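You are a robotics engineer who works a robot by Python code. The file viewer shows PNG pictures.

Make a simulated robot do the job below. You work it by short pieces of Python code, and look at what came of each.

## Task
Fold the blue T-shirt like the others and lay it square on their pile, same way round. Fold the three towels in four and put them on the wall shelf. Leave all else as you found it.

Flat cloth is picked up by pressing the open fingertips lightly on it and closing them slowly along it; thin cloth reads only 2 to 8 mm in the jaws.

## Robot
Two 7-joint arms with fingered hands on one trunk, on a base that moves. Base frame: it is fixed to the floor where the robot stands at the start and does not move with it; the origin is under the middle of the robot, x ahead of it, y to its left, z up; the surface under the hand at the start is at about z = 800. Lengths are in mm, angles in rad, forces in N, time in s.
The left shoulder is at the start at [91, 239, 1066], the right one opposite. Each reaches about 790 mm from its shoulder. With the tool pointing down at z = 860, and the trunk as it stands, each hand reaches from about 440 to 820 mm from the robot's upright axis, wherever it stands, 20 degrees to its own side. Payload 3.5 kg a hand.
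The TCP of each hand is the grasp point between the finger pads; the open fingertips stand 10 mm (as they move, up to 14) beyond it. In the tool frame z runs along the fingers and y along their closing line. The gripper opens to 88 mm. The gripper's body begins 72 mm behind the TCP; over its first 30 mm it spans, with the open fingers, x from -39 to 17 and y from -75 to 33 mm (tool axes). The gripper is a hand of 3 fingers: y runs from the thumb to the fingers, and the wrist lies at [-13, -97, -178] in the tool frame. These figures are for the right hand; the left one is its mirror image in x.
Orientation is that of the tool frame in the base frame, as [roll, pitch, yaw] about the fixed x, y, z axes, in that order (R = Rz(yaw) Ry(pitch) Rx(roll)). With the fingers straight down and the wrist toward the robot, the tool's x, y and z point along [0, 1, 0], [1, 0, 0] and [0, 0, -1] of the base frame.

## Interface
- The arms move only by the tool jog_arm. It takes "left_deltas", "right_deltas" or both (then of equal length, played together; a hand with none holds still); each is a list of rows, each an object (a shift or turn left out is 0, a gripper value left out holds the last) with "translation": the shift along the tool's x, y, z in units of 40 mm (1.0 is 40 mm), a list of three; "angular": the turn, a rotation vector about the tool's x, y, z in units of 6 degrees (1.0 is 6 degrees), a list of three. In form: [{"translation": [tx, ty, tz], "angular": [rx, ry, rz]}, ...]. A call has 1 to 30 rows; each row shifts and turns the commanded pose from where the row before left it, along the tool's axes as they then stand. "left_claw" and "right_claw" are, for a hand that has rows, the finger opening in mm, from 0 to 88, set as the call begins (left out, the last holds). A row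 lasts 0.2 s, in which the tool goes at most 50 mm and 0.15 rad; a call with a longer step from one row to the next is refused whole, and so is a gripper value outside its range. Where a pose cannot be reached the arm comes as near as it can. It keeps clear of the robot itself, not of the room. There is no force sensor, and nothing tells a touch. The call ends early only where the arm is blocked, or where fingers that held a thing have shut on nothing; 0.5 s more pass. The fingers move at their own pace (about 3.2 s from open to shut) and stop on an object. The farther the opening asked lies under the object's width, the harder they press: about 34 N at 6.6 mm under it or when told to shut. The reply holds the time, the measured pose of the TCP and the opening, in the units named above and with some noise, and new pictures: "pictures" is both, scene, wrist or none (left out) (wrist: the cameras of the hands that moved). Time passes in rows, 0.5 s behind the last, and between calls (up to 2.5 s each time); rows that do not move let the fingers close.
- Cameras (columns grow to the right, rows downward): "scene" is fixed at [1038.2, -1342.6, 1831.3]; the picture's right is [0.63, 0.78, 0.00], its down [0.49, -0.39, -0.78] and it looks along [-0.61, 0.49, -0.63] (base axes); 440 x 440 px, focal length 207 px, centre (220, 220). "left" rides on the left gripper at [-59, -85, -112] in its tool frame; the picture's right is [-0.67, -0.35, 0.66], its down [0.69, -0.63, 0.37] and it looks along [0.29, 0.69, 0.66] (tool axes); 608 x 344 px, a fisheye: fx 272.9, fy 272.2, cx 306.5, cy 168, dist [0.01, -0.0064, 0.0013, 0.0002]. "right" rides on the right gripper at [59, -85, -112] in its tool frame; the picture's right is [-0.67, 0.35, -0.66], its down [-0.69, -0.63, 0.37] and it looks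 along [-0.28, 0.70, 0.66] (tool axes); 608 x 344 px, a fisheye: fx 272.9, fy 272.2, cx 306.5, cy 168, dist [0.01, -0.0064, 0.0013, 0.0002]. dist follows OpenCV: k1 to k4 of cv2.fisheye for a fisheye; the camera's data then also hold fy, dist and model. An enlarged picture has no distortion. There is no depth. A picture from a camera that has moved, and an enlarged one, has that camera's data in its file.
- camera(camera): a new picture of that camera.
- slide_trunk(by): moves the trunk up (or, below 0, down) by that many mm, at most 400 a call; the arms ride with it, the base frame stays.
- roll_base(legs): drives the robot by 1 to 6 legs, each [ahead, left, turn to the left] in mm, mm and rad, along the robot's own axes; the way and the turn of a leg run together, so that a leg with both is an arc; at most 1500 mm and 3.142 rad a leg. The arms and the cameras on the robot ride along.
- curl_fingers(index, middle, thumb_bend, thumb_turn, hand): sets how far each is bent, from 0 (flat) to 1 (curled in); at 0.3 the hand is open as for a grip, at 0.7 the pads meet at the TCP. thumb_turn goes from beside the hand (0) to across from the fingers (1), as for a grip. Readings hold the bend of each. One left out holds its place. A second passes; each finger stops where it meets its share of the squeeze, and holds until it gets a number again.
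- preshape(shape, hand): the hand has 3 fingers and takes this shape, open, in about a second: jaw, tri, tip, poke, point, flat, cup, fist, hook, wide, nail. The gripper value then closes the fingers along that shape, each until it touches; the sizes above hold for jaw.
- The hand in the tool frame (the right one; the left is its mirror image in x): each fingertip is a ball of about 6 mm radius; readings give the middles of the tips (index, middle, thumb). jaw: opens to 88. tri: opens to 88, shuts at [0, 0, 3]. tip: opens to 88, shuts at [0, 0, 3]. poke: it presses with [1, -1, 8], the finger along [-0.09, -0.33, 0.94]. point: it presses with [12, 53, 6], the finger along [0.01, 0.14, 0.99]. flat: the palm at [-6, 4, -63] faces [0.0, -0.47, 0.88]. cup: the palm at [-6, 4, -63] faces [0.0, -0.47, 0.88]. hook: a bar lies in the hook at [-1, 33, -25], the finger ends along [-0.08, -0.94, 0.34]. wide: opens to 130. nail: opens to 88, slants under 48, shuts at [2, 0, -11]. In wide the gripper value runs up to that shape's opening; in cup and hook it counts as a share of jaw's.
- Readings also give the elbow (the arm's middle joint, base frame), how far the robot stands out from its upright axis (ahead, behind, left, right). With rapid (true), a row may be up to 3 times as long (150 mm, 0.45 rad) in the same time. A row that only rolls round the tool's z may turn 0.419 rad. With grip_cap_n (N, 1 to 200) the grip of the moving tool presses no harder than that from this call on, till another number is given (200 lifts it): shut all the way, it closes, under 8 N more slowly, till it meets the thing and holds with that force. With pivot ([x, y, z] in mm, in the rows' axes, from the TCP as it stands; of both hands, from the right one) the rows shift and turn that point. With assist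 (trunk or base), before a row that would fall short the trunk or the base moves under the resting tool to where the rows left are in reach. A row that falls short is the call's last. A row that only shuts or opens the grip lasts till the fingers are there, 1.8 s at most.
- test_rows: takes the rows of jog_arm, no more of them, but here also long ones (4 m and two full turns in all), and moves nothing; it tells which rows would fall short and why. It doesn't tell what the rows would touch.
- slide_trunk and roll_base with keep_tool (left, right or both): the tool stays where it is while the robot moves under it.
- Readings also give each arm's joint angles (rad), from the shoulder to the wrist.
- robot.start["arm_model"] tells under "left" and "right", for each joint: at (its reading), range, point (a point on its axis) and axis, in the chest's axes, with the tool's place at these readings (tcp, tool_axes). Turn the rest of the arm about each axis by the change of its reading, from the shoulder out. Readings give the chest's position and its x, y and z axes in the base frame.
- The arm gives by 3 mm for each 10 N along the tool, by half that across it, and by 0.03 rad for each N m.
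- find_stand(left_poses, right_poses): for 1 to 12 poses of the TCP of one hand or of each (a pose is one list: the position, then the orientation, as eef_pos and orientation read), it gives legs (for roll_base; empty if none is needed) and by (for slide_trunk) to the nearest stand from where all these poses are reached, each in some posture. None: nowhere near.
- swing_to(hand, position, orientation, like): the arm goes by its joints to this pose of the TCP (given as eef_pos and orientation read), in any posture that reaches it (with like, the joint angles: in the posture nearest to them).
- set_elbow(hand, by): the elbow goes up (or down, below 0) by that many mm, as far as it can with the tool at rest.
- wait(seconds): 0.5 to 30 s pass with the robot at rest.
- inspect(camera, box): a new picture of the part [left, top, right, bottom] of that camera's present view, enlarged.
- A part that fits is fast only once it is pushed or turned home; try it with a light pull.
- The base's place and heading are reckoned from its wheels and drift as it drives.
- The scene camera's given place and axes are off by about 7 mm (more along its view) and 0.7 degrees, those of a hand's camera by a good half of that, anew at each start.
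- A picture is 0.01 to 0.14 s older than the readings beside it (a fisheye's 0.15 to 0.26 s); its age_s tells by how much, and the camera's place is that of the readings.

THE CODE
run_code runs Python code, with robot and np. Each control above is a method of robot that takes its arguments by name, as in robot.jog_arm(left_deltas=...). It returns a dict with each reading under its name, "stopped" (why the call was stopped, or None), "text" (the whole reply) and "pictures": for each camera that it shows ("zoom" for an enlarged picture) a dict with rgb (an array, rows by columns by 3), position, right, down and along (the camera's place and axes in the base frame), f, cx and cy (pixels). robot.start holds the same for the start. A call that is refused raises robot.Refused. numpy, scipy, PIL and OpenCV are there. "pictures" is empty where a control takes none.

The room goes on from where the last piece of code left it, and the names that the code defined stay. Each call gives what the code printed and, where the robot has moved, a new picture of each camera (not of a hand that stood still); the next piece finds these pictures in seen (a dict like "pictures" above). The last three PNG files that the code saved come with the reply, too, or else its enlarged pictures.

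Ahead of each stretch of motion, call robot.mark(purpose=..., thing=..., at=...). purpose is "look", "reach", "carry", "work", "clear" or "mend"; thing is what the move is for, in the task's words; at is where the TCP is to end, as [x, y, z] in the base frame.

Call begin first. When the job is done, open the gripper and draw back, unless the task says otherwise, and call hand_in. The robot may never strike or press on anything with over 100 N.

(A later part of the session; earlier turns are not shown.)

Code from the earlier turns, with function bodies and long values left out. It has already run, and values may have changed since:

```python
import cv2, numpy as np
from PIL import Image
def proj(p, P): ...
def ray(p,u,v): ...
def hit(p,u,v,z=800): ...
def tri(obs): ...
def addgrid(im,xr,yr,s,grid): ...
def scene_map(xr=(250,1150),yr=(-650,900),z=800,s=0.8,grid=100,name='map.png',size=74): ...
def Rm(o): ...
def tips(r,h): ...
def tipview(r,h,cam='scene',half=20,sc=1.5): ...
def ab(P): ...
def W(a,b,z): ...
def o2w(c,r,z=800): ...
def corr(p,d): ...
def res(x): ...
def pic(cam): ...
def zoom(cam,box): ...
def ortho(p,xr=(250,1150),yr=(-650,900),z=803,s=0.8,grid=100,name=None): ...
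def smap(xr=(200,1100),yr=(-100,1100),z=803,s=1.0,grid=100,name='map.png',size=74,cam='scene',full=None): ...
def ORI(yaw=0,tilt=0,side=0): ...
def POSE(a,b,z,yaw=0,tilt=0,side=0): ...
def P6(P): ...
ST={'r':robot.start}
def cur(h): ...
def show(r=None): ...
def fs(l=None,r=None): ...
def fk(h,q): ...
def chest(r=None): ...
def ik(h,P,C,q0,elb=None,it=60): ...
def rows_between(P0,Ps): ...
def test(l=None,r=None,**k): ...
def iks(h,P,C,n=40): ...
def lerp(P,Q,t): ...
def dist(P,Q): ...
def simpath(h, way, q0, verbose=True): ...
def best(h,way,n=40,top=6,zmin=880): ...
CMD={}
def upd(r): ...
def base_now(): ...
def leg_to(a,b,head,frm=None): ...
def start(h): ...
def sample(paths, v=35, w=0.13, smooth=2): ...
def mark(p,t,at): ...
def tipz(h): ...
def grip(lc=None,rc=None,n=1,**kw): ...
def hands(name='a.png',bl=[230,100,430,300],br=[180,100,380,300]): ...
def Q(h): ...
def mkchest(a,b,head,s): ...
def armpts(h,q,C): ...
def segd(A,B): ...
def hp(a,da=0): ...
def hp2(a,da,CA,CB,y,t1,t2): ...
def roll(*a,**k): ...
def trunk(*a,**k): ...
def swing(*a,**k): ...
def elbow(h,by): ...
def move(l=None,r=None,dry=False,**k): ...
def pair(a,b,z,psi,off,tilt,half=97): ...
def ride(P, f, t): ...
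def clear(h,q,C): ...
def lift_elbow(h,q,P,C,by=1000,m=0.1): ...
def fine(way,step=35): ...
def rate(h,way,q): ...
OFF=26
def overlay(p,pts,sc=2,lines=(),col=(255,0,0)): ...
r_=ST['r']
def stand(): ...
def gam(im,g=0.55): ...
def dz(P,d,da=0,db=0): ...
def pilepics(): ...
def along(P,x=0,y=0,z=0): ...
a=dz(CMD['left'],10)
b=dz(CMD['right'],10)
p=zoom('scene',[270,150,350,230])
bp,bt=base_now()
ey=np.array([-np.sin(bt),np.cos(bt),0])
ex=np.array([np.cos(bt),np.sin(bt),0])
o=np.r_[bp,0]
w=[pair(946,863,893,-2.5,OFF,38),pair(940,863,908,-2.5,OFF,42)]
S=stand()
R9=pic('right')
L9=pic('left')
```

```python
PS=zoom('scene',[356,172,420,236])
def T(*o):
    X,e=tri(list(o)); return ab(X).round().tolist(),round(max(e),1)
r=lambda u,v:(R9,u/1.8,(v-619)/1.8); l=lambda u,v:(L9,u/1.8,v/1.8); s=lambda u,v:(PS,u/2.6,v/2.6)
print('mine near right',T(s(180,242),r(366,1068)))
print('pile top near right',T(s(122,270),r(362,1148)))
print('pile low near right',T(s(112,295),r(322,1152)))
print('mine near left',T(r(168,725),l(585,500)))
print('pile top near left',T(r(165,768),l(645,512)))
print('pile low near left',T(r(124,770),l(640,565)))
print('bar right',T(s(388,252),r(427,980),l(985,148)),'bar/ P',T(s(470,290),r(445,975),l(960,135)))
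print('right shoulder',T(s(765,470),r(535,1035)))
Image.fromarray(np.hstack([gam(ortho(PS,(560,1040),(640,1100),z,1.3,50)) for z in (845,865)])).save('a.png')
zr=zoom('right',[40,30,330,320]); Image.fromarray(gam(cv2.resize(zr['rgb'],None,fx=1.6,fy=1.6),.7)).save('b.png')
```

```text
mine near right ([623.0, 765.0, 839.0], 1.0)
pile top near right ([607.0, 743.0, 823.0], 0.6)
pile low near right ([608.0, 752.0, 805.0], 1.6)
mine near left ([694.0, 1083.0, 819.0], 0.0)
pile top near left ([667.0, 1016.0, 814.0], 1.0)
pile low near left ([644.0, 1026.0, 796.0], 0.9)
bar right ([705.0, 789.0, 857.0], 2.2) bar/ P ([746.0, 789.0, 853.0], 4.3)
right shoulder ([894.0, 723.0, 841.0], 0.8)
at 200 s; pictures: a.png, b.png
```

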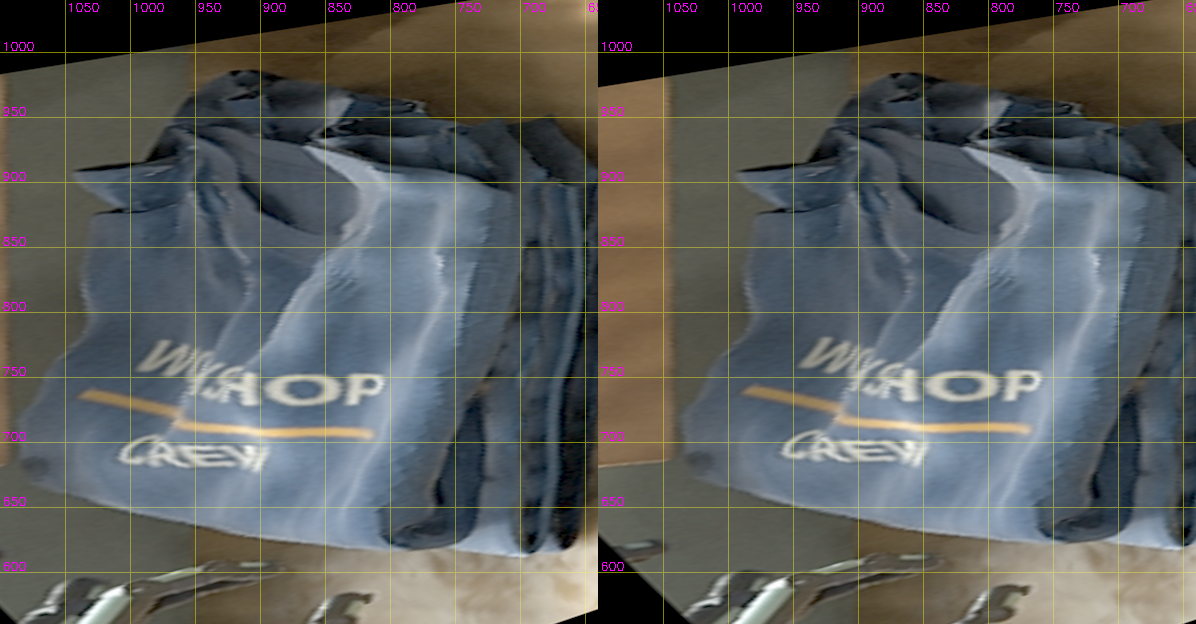

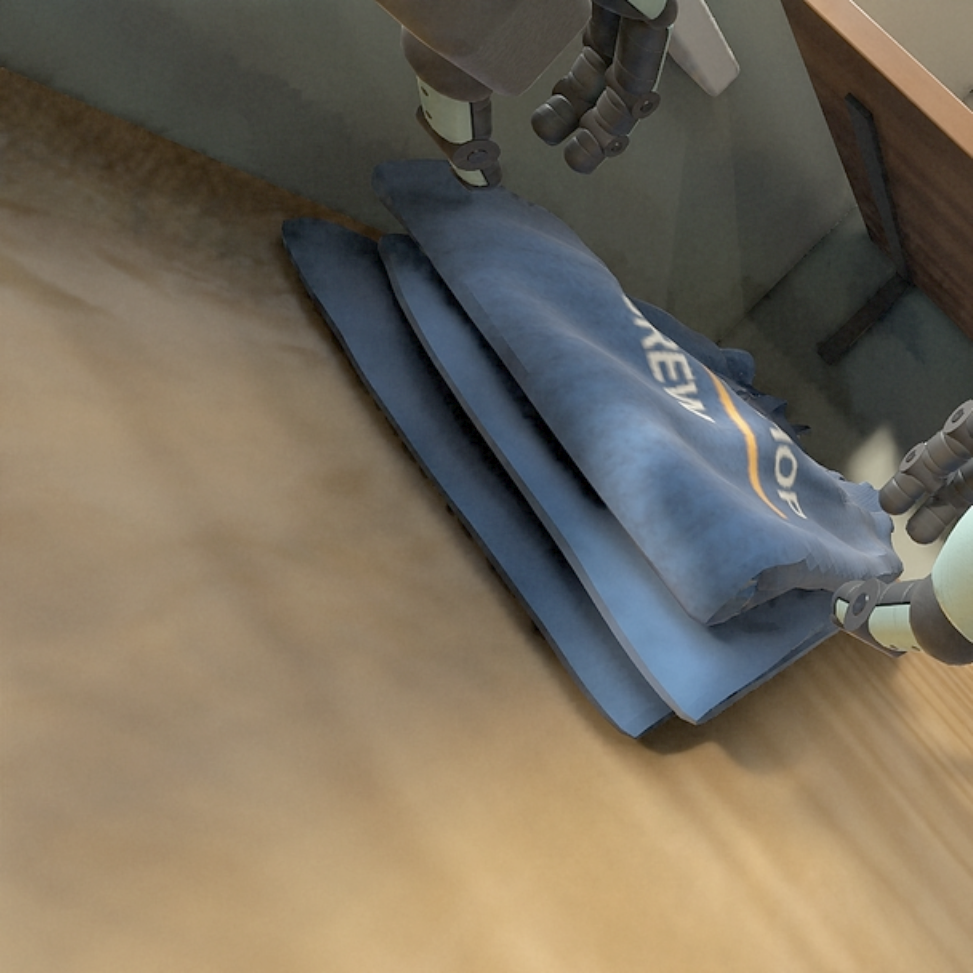

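```python
mark('reach','blue T-shirt',POSE(640,810,856))
S=stand(); roll((S[0]+50,S[1]+45,S[2]))
l=[POSE(652,975,895,14,30),POSE(664,975,874,12,30)]; r=[POSE(630,812,895,5,30),POSE(638,812,874,2,30)]
for h,w in (('left',l),('right',r)): print(h,rate(h,[(cur(h),chest())]+[(p,chest()) for p in w],Q(h))[:3])
move(l,r,v=8,w=0.08,lc=56,rc=56,force=True); show(); print(tipz('left'),tipz('right'))
R9=pic('right'); L9=pic('left')
Image.fromarray(gam(np.vstack([cv2.resize(x['rgb'],None,fx=1.8,fy=1.8,interpolation=cv2.INTER_CUBIC) for x in (L9,R9)]),.7)).save('c.png')
p=zoom('scene',[345,165,409,229]); r_=ST['r']
Image.fromarray(gam(overlay(p,list(tips(r_,'left'))+list(tips(r_,'right')),2.6),.7)[:800]).save('b.png')
```

```text
left (np.float64(2.0), 0.03, (5, 'sill'))
right (np.float64(38.3), 0.25, (101, 'table'))
8 rows: right hand would fall short: row 3, 4, 5, 6, 7, 8 (row 3: the arm is stretched; short by 4.0 mm and 0.035 rad; no clear posture reaches the last pose from here; it does with the base 71.0 mm ahead and 71.0 to the left; with assist the robot looks for a place from which the rows are in reach)

Traceback (most recent call last):
  File "code83", line 6, in <module>
    move(l,r,v=8,w=0.08,lc=56,rc=56,force=True); show(); print(tipz('left'),tipz('right'))
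    ~~~~^^^^^^^^^^^^^^^^^^^^^^^^^^^^^^^^^^^^^^^
  File "code45", line 13, in move
    return _move2(l,r,dry=dry,**k)
  File "code38", line 8, in move
    if not ok: print(b.getvalue()); raise RuntimeError('not in reach; nothing moved')
                                    ^^^^^^^^^^^^^^^^^^^^^^^^^^^^^^^^^^^^^^^^^^^^^^^^^
RuntimeError: not in reach; nothing moved
at 201 s; pictures: scene, right, left
```

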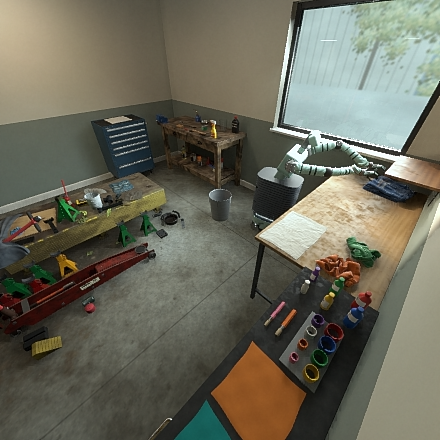

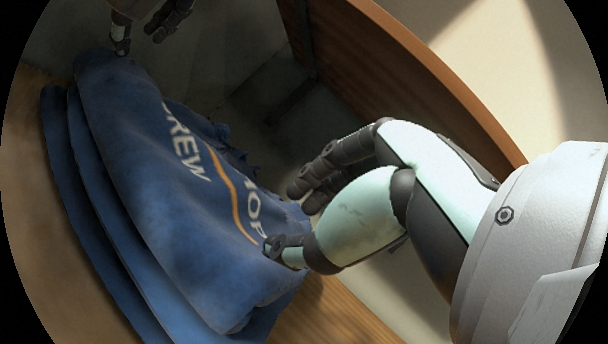

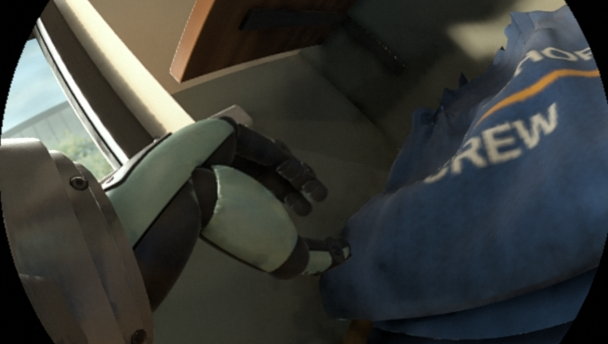

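```python
show()
l=[POSE(655,975,897,23,32),POSE(664,975,876,23,30)]; r=[POSE(634,805,897,23,32),POSE(636,805,876,23,30)]
for h,w in (('left',l),('right',r)): print(h,rate(h,[(cur(h),chest())]+[(p,chest()) for p in w],Q(h))[:3])
move(l,r,v=8,w=0.06,lc=56,rc=56,force=True); show(); print(tipz('left'),tipz('right'))
def handpics(g=.7,sc=1.8):
    global R9,L9
    R9=pic('right'); L9=pic('left')
    Image.fromarray(gam(np.vstack([cv2.resize(x['rgb'],None,fx=sc,fy=sc,interpolation=cv2.INTER_CUBIC) for x in (L9,R9)]),g)).save('c.png')
handpics()
p=zoom('scene',[345,165,409,229]); r_=ST['r']
Image.fromarray(gam(overlay(p,list(tips(r_,'left'))+list(tips(r_,'right')),2.6),.7)[:800]).save('b.png')
```

```text
left tcp [662.5 977.  909.2] zdir [ 0.61  0.26 -0.75] ydir [0.68 0.29 0.67] w 26.8 elbow [ 214.  890. 1097.] q [2.3, 0.79, -2.52, 1.04, -2.87, 0.55, -0.95]
right tcp [653.  783.2 908.9] zdir [ 0.62  0.26 -0.74] ydir [0.68 0.29 0.67] w 25.3 elbow [334. 445. 989.] q [1.97, 0.26, -1.35, 0.78, 0.51, -0.88, 1.66]
base [-124.  500.] 12.5 chest [-44. 523. 983.] bow 21.5 trunk [-79.0, 375.0] t 201.4 stopped None
left (np.float64(2.0), 0.03, (35, 'sill'))
right (np.float64(0.6), 0.34, (103, 'table'))
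left tcp [665.4 975.5 875.3] zdir [ 0.46  0.19 -0.87] ydir [0.8  0.34 0.5 ] w 54.8 elbow [ 225.  882. 1077.] q [2.23, 0.74, -2.5, 0.86, -2.13, 0.34, -1.56]
right tcp [636.9 805.8 875.8] zdir [ 0.46  0.2  -0.87] ydir [0.8  0.34 0.5 ] w 56.4 elbow [300. 498. 988.] q [2.02, 0.06, -1.29, 0.43, 0.84, -0.82, 1.28]
base [-124.  500.] 12.5 chest [-44. 523. 984.] bow 21.4 trunk [-79.0, 375.0] t 203.8 stopped None
[[695.6, 983.2, 889.6], [689.4, 995.7, 890.2], [638.0, 964.0, 856.2]] [[663.5, 823.0, 889.9], [669.0, 809.9, 890.3], [610.2, 794.5, 855.6]]
at 204 s; pictures: scene, right, left, c.png, b.png
```

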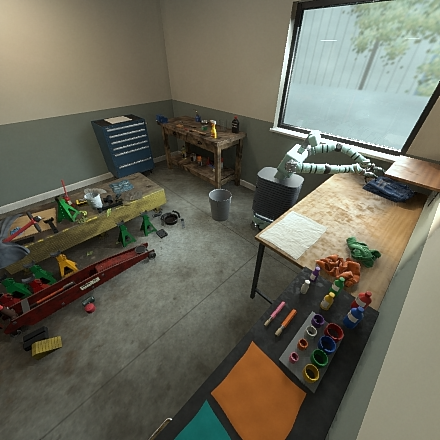

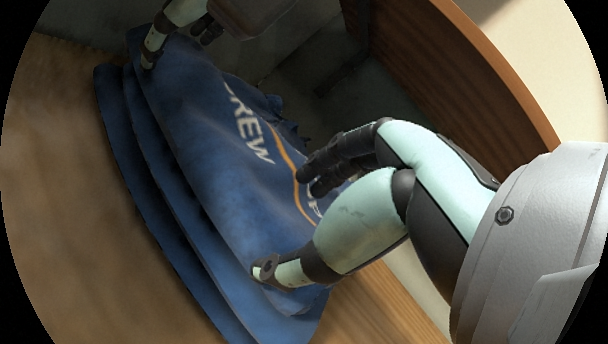

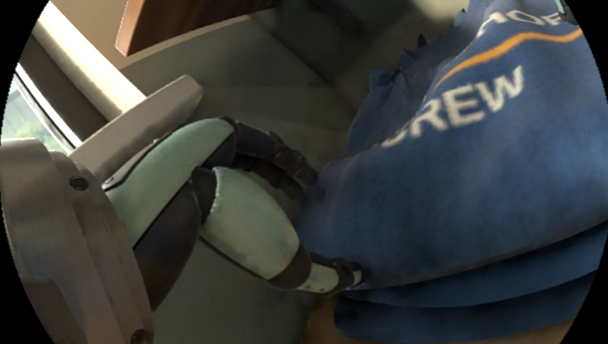

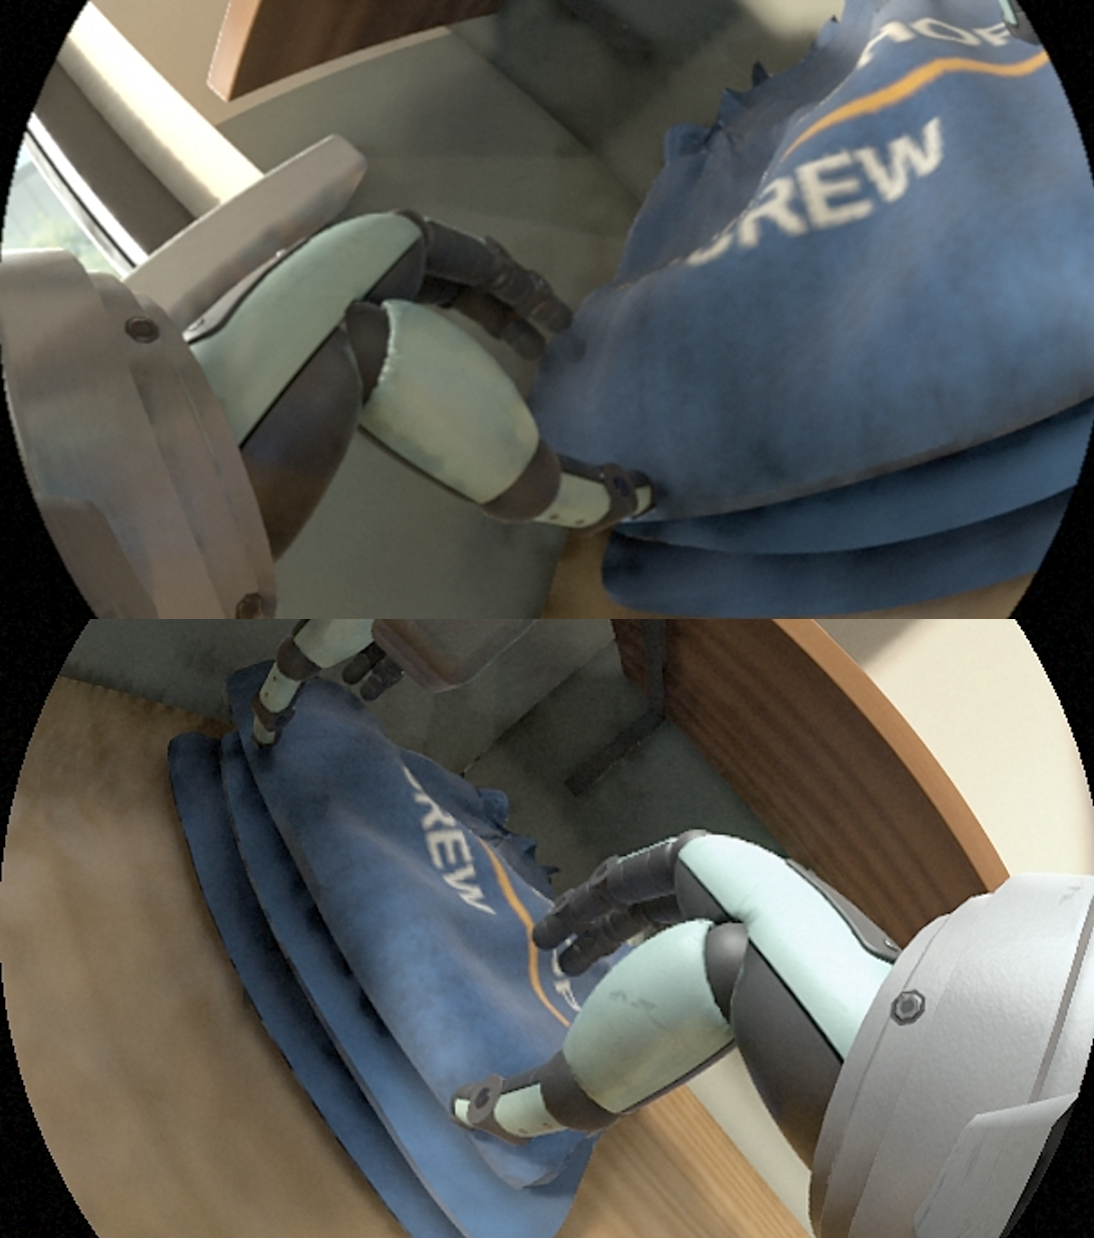

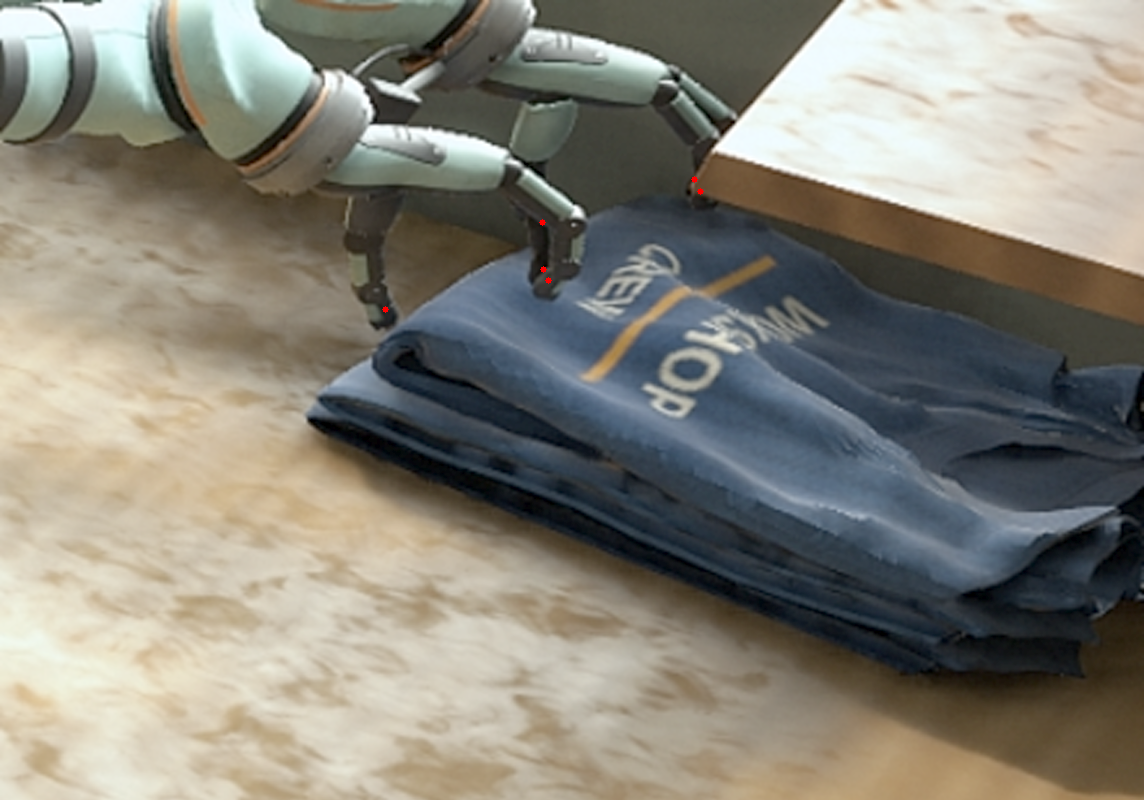

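```python
move([POSE(660,975,859,23,30)],[POSE(635,805,858,23,30)],v=6,force=True)
print(tipz('left'),tipz('right'))
move([POSE(666,977,846,23,30)],[POSE(640,805,845,23,30)],v=1.5,hold=3,lc=0,rc=0,force=True,grip_cap_n=12)
show(); print(tipz('left'),tipz('right')); handpics()
p=zoom('scene',[345,165,409,229]); r_=ST['r']
Image.fromarray(gam(overlay(p,[],2.6),.7)[:800]).save('b.png')
```

```text
[[691.7, 982.8, 873.1], [685.4, 995.4, 873.7], [634.1, 963.6, 839.7]] [[662.8, 823.1, 871.1], [668.2, 810.0, 871.5], [609.4, 794.5, 837.0]]
left tcp [666.9 976.7 846.8] zdir [ 0.46  0.19 -0.87] ydir [0.8  0.34 0.5 ] w 0.0 elbow [ 224.  902. 1043.] q [2.09, 0.79, -2.2, 0.84, -2.34, 0.45, -1.66]
right tcp [640.2 806.1 847.6] zdir [ 0.46  0.2  -0.86] ydir [0.79 0.34 0.5 ] w 0.0 elbow [284. 516. 973.] q [1.99, -0.03, -1.28, 0.26, 0.8, -0.7, 1.22]
base [-124.  500.] 12.5 chest [-44. 523. 984.] bow 21.5 trunk [-79.0, 375.0] t 208.3 stopped None
[[673.6, 969.7, 845.4], [669.3, 986.6, 844.0], [657.4, 971.7, 837.4]] [[644.6, 810.7, 845.5], [649.1, 801.6, 845.5], [632.3, 803.0, 839.1]]
at 209 s; pictures: scene, right, left, c.png, b.png
```

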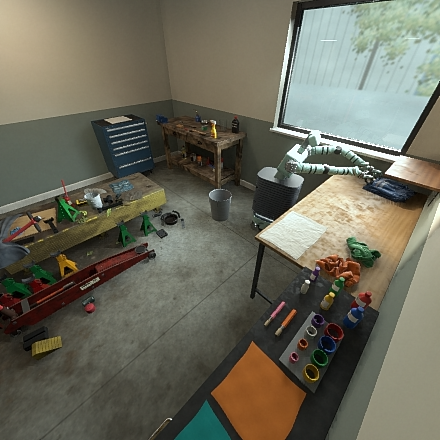

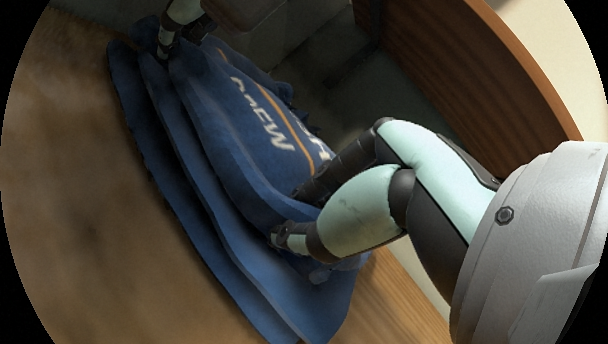

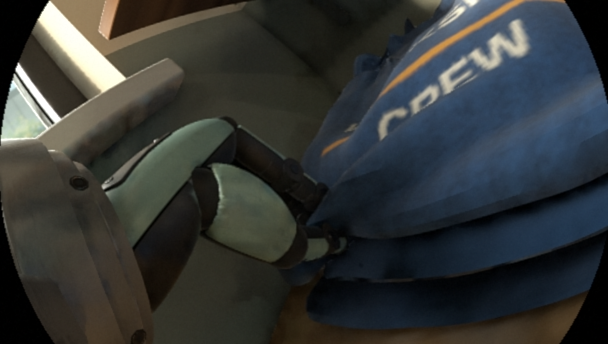

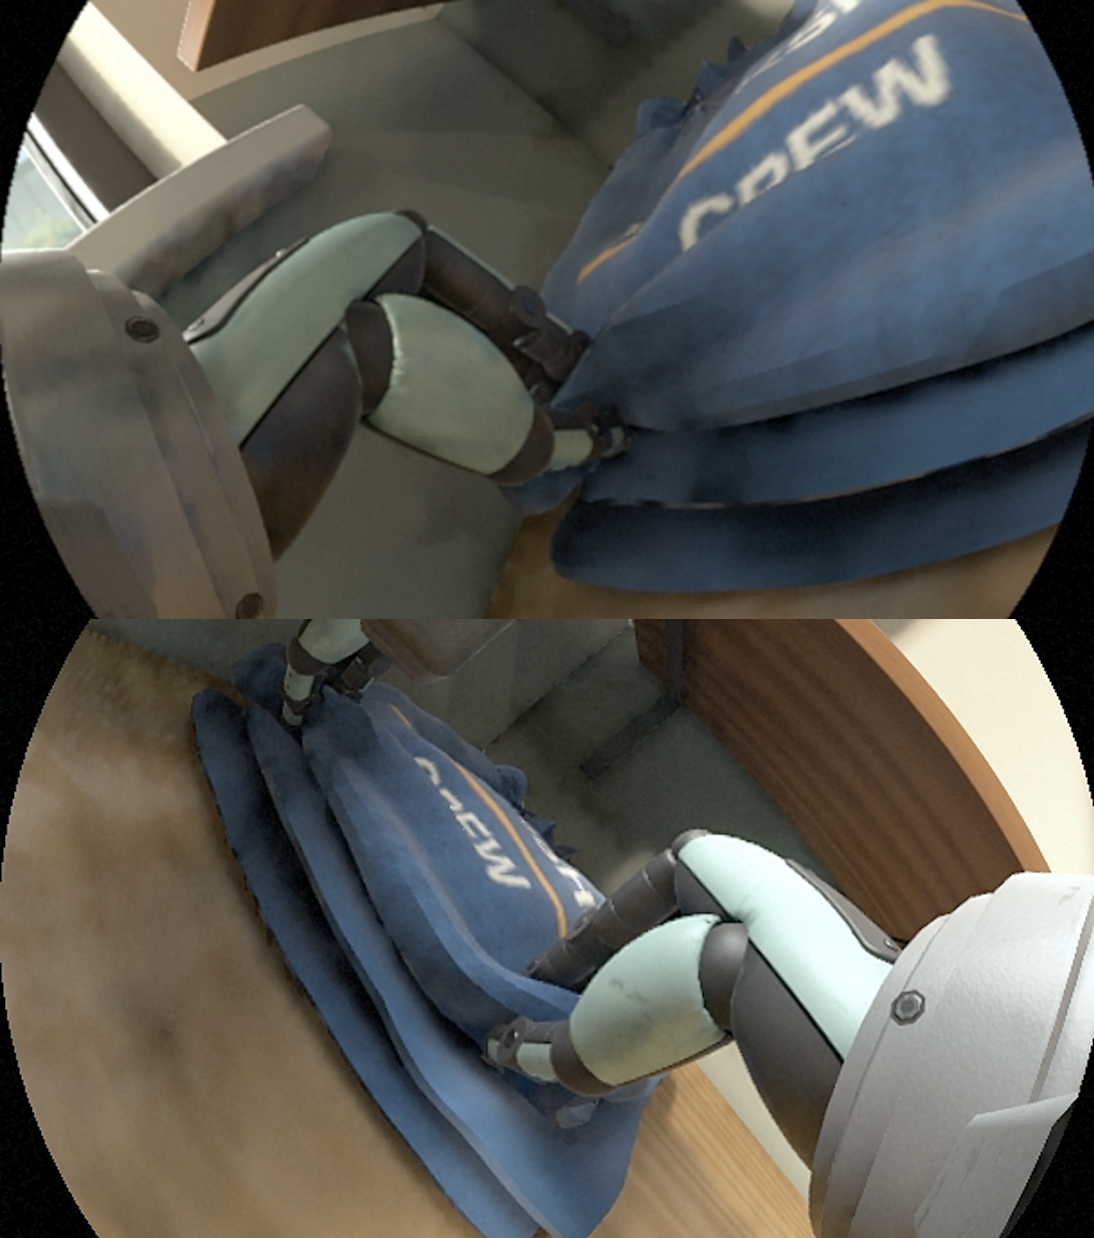

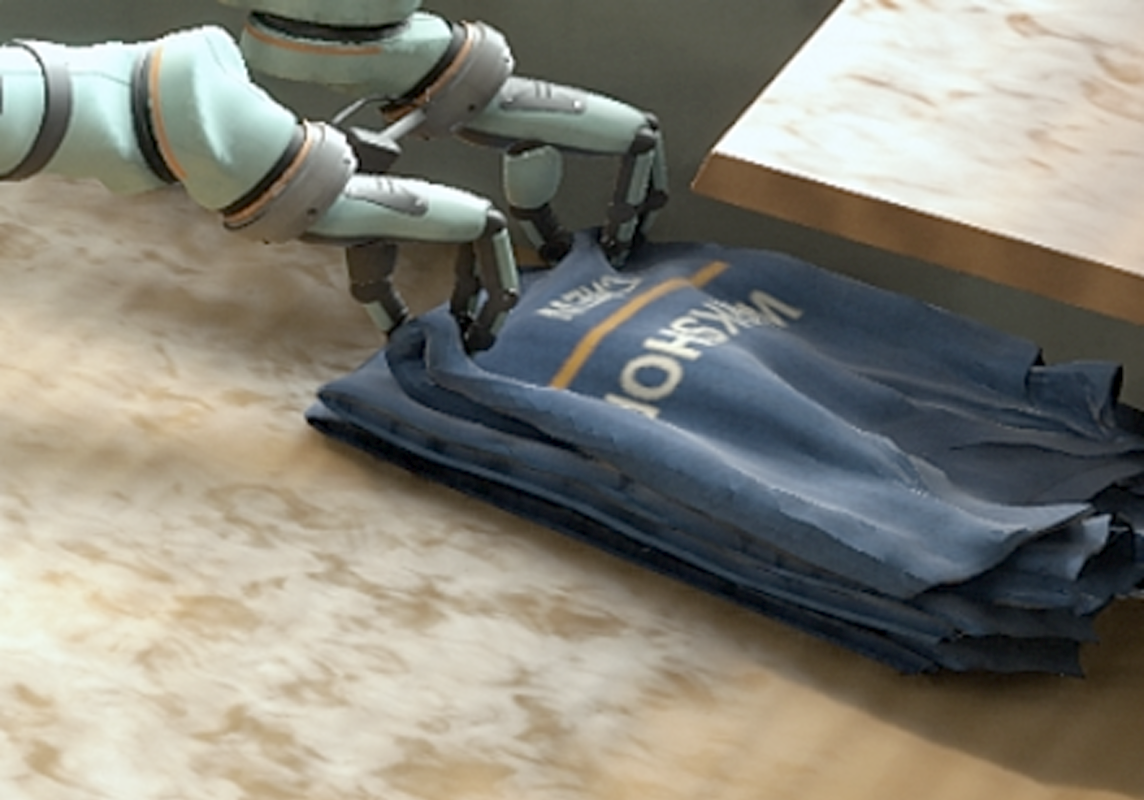

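```python
mark('work','blue T-shirt',POSE(606,783,850))
l=[POSE(660,973,875,23,30),POSE(626,955,875,23,30),POSE(622,953,850,23,30)]; r=[POSE(634,801,875,23,30),POSE(609,784,875,23,30),POSE(606,782,850,23,30)]
for h,w in (('left',l),('right',r)): print(h,rate(h,[(cur(h),chest())]+[(p,chest()) for p in w],Q(h))[:3])
move(l,r,v=9,force=True); show(); pilepics(); handpics()
```

```text
left (np.float64(0.3), 0.18, (38, 'sill'))
right (np.float64(3.0), 0.16, (79, 'table'))
left tcp [621.9 952.7 850.2] zdir [ 0.46  0.19 -0.87] ydir [0.8  0.34 0.5 ] w 0.0 elbow [ 193.  934. 1080.] q [2.19, 0.96, -2.19, 1.25, -2.7, 0.68, -1.45]
right tcp [604.2 781.1 852.5] zdir [ 0.46  0.2  -0.86] ydir [0.79 0.34 0.5 ] w 0.0 elbow [340. 432. 974.] q [1.91, 0.3, -1.3, 0.97, 0.73, -1.1, 1.61]
base [-124.  500.] 12.5 chest [-44. 523. 983.] bow 21.5 trunk [-79.0, 375.0] t 212.1 stopped None
at 213 s; pictures: scene, right, left, b.png, a.png, c.png
```

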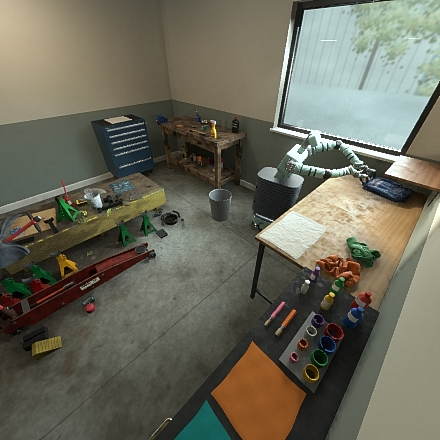

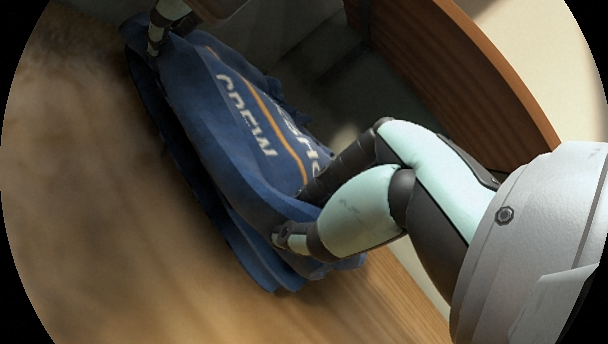

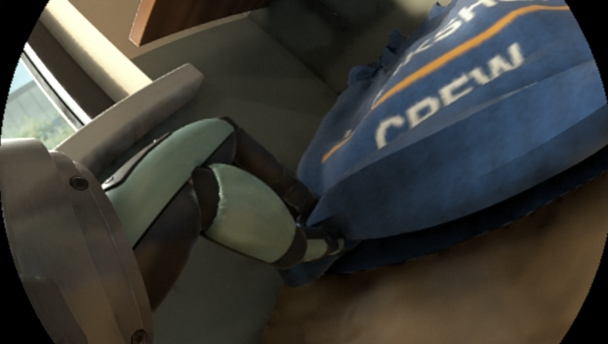

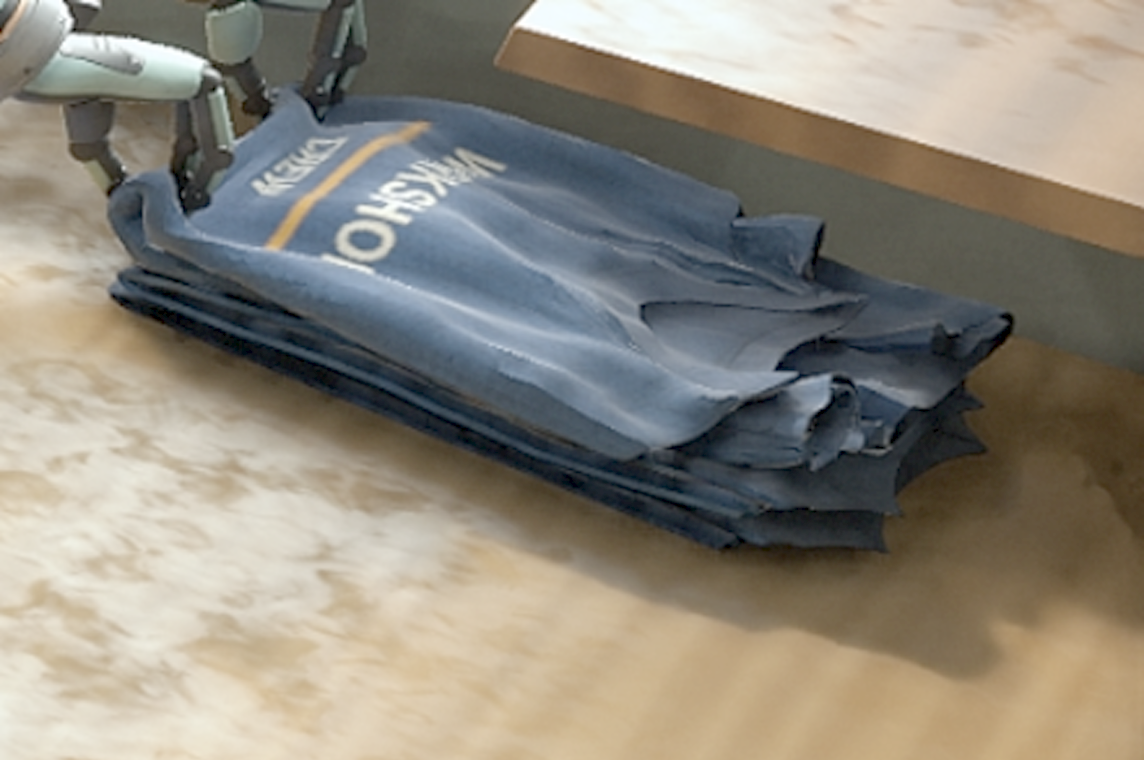

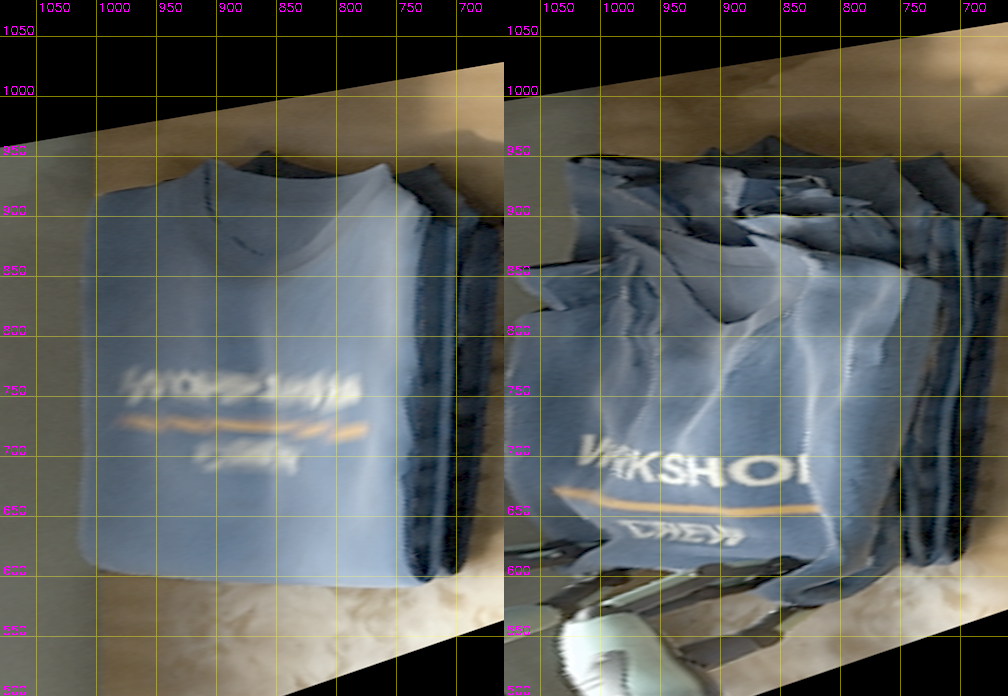

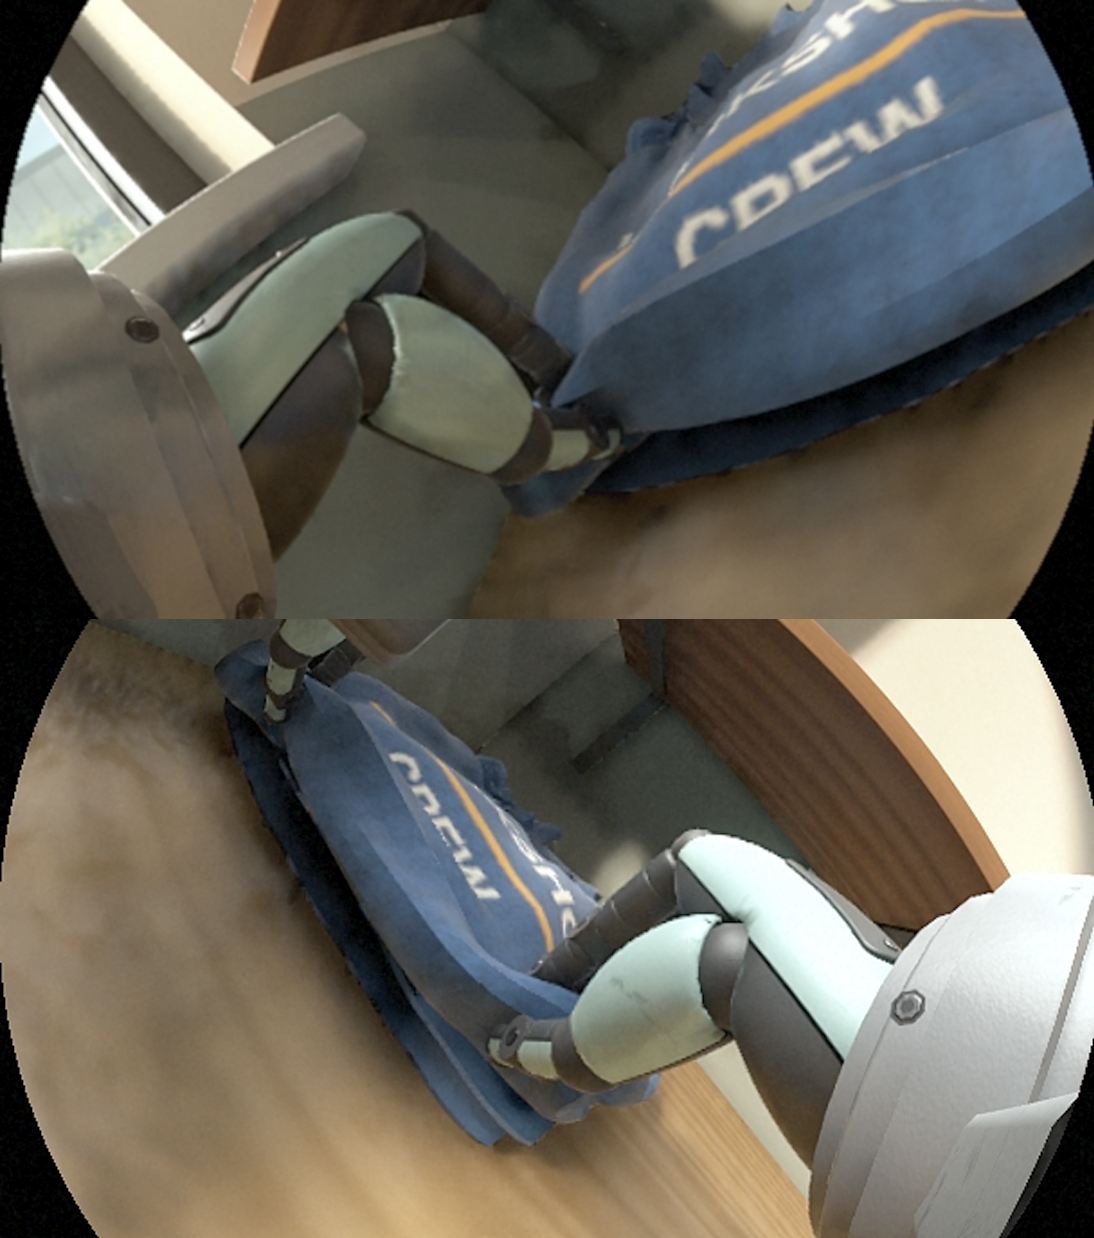

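```python
mark('reach','blue T-shirt',POSE(850,775,862))
move([POSE(622,953,862,23,30)],[POSE(606,782,862,23,30)],v=2,hold=1,lc=40,rc=40,force=True,grip_cap_n=200)
l=[POSE(615,951,895,23,31),POSE(640,948,912,23,33)]; r=[POSE(599,780,895,23,31),POSE(625,774,912,23,33)]
move(l,r,v=14,force=True)
S=stand(); S3=(S[0]+195,S[1]-4,S[2])
for h in ('left','right'): print(h,clear(h,Q(h),mkchest(*S3,-82)))
assert min(clear(h,Q(h),mkchest(*S3,-82))[0] for h in ('left','right'))>5
roll(S3); show(); print(tipz('left'),tipz('right')); pilepics(); handpics()
```

```text
left (-1.2843375565271913, 'shelf')
right (4.757170441340961, 'shelf')
Traceback (most recent call last):
  File "code87", line 8, in <module>
    assert min(clear(h,Q(h),mkchest(*S3,-82))[0] for h in ('left','right'))>5
           ^^^^^^^^^^^^^^^^^^^^^^^^^^^^^^^^^^^^^^^^^^^^^^^^^^^^^^^^^^^^^^^^^^
AssertionError
at 217 s; pictures: scene, right, left
```

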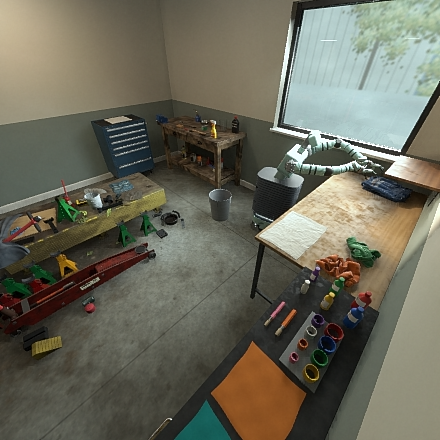

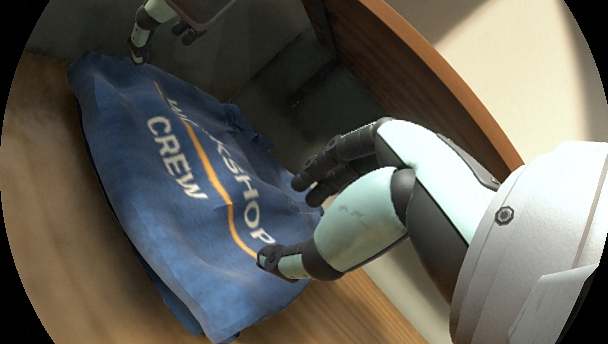

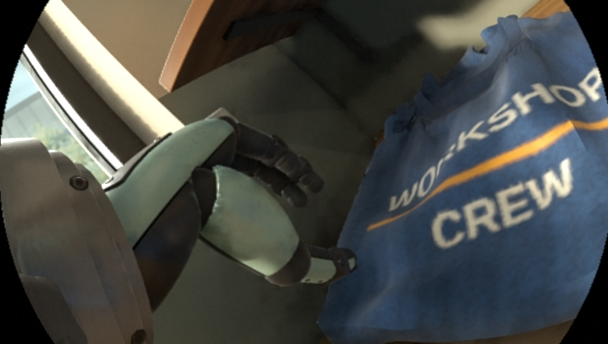

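```python
move([POSE(655,948,894,23,35)],[POSE(640,774,894,23,35)],v=12,force=True)
S=stand(); S3=(S[0]+180,S[1]-4,S[2])
c=[clear(h,Q(h),mkchest(*S3,-82)) for h in ('left','right')]; print(c)
assert min(c)[0]>5
roll(S3); show(); print(tipz('left'),tipz('right')); pilepics(); handpics()
```

```text
[(11.413063030154888, 'shelf'), (17.511819897292412, 'shelf')]
left tcp [832.4 943.8 894.8] zdir [ 0.53  0.23 -0.82] ydir [0.75 0.32 0.57] w 40.0 elbow [ 384.  909. 1081.] q [2.2, 0.88, -2.16, 1.09, -2.65, 0.64, -1.5]
right tcp [816.  769.9 897.1] zdir [ 0.53  0.23 -0.82] ydir [0.75 0.32 0.57] w 40.4 elbow [516. 431. 991.] q [1.96, 0.3, -1.3, 0.85, 0.69, -0.97, 1.53]
base [ 46. 499.] 12.8 chest [132. 519. 984.] bow 21.4 trunk [-80.0, 375.0] t 220.3 stopped None
[[856.2, 947.9, 906.4], [850.3, 960.4, 907.3], [812.9, 935.4, 878.0]] [[835.5, 783.7, 910.0], [840.6, 771.1, 910.3], [796.9, 761.5, 879.2]]
at 220 s; pictures: scene, right, left, b.png, a.png, c.png
```

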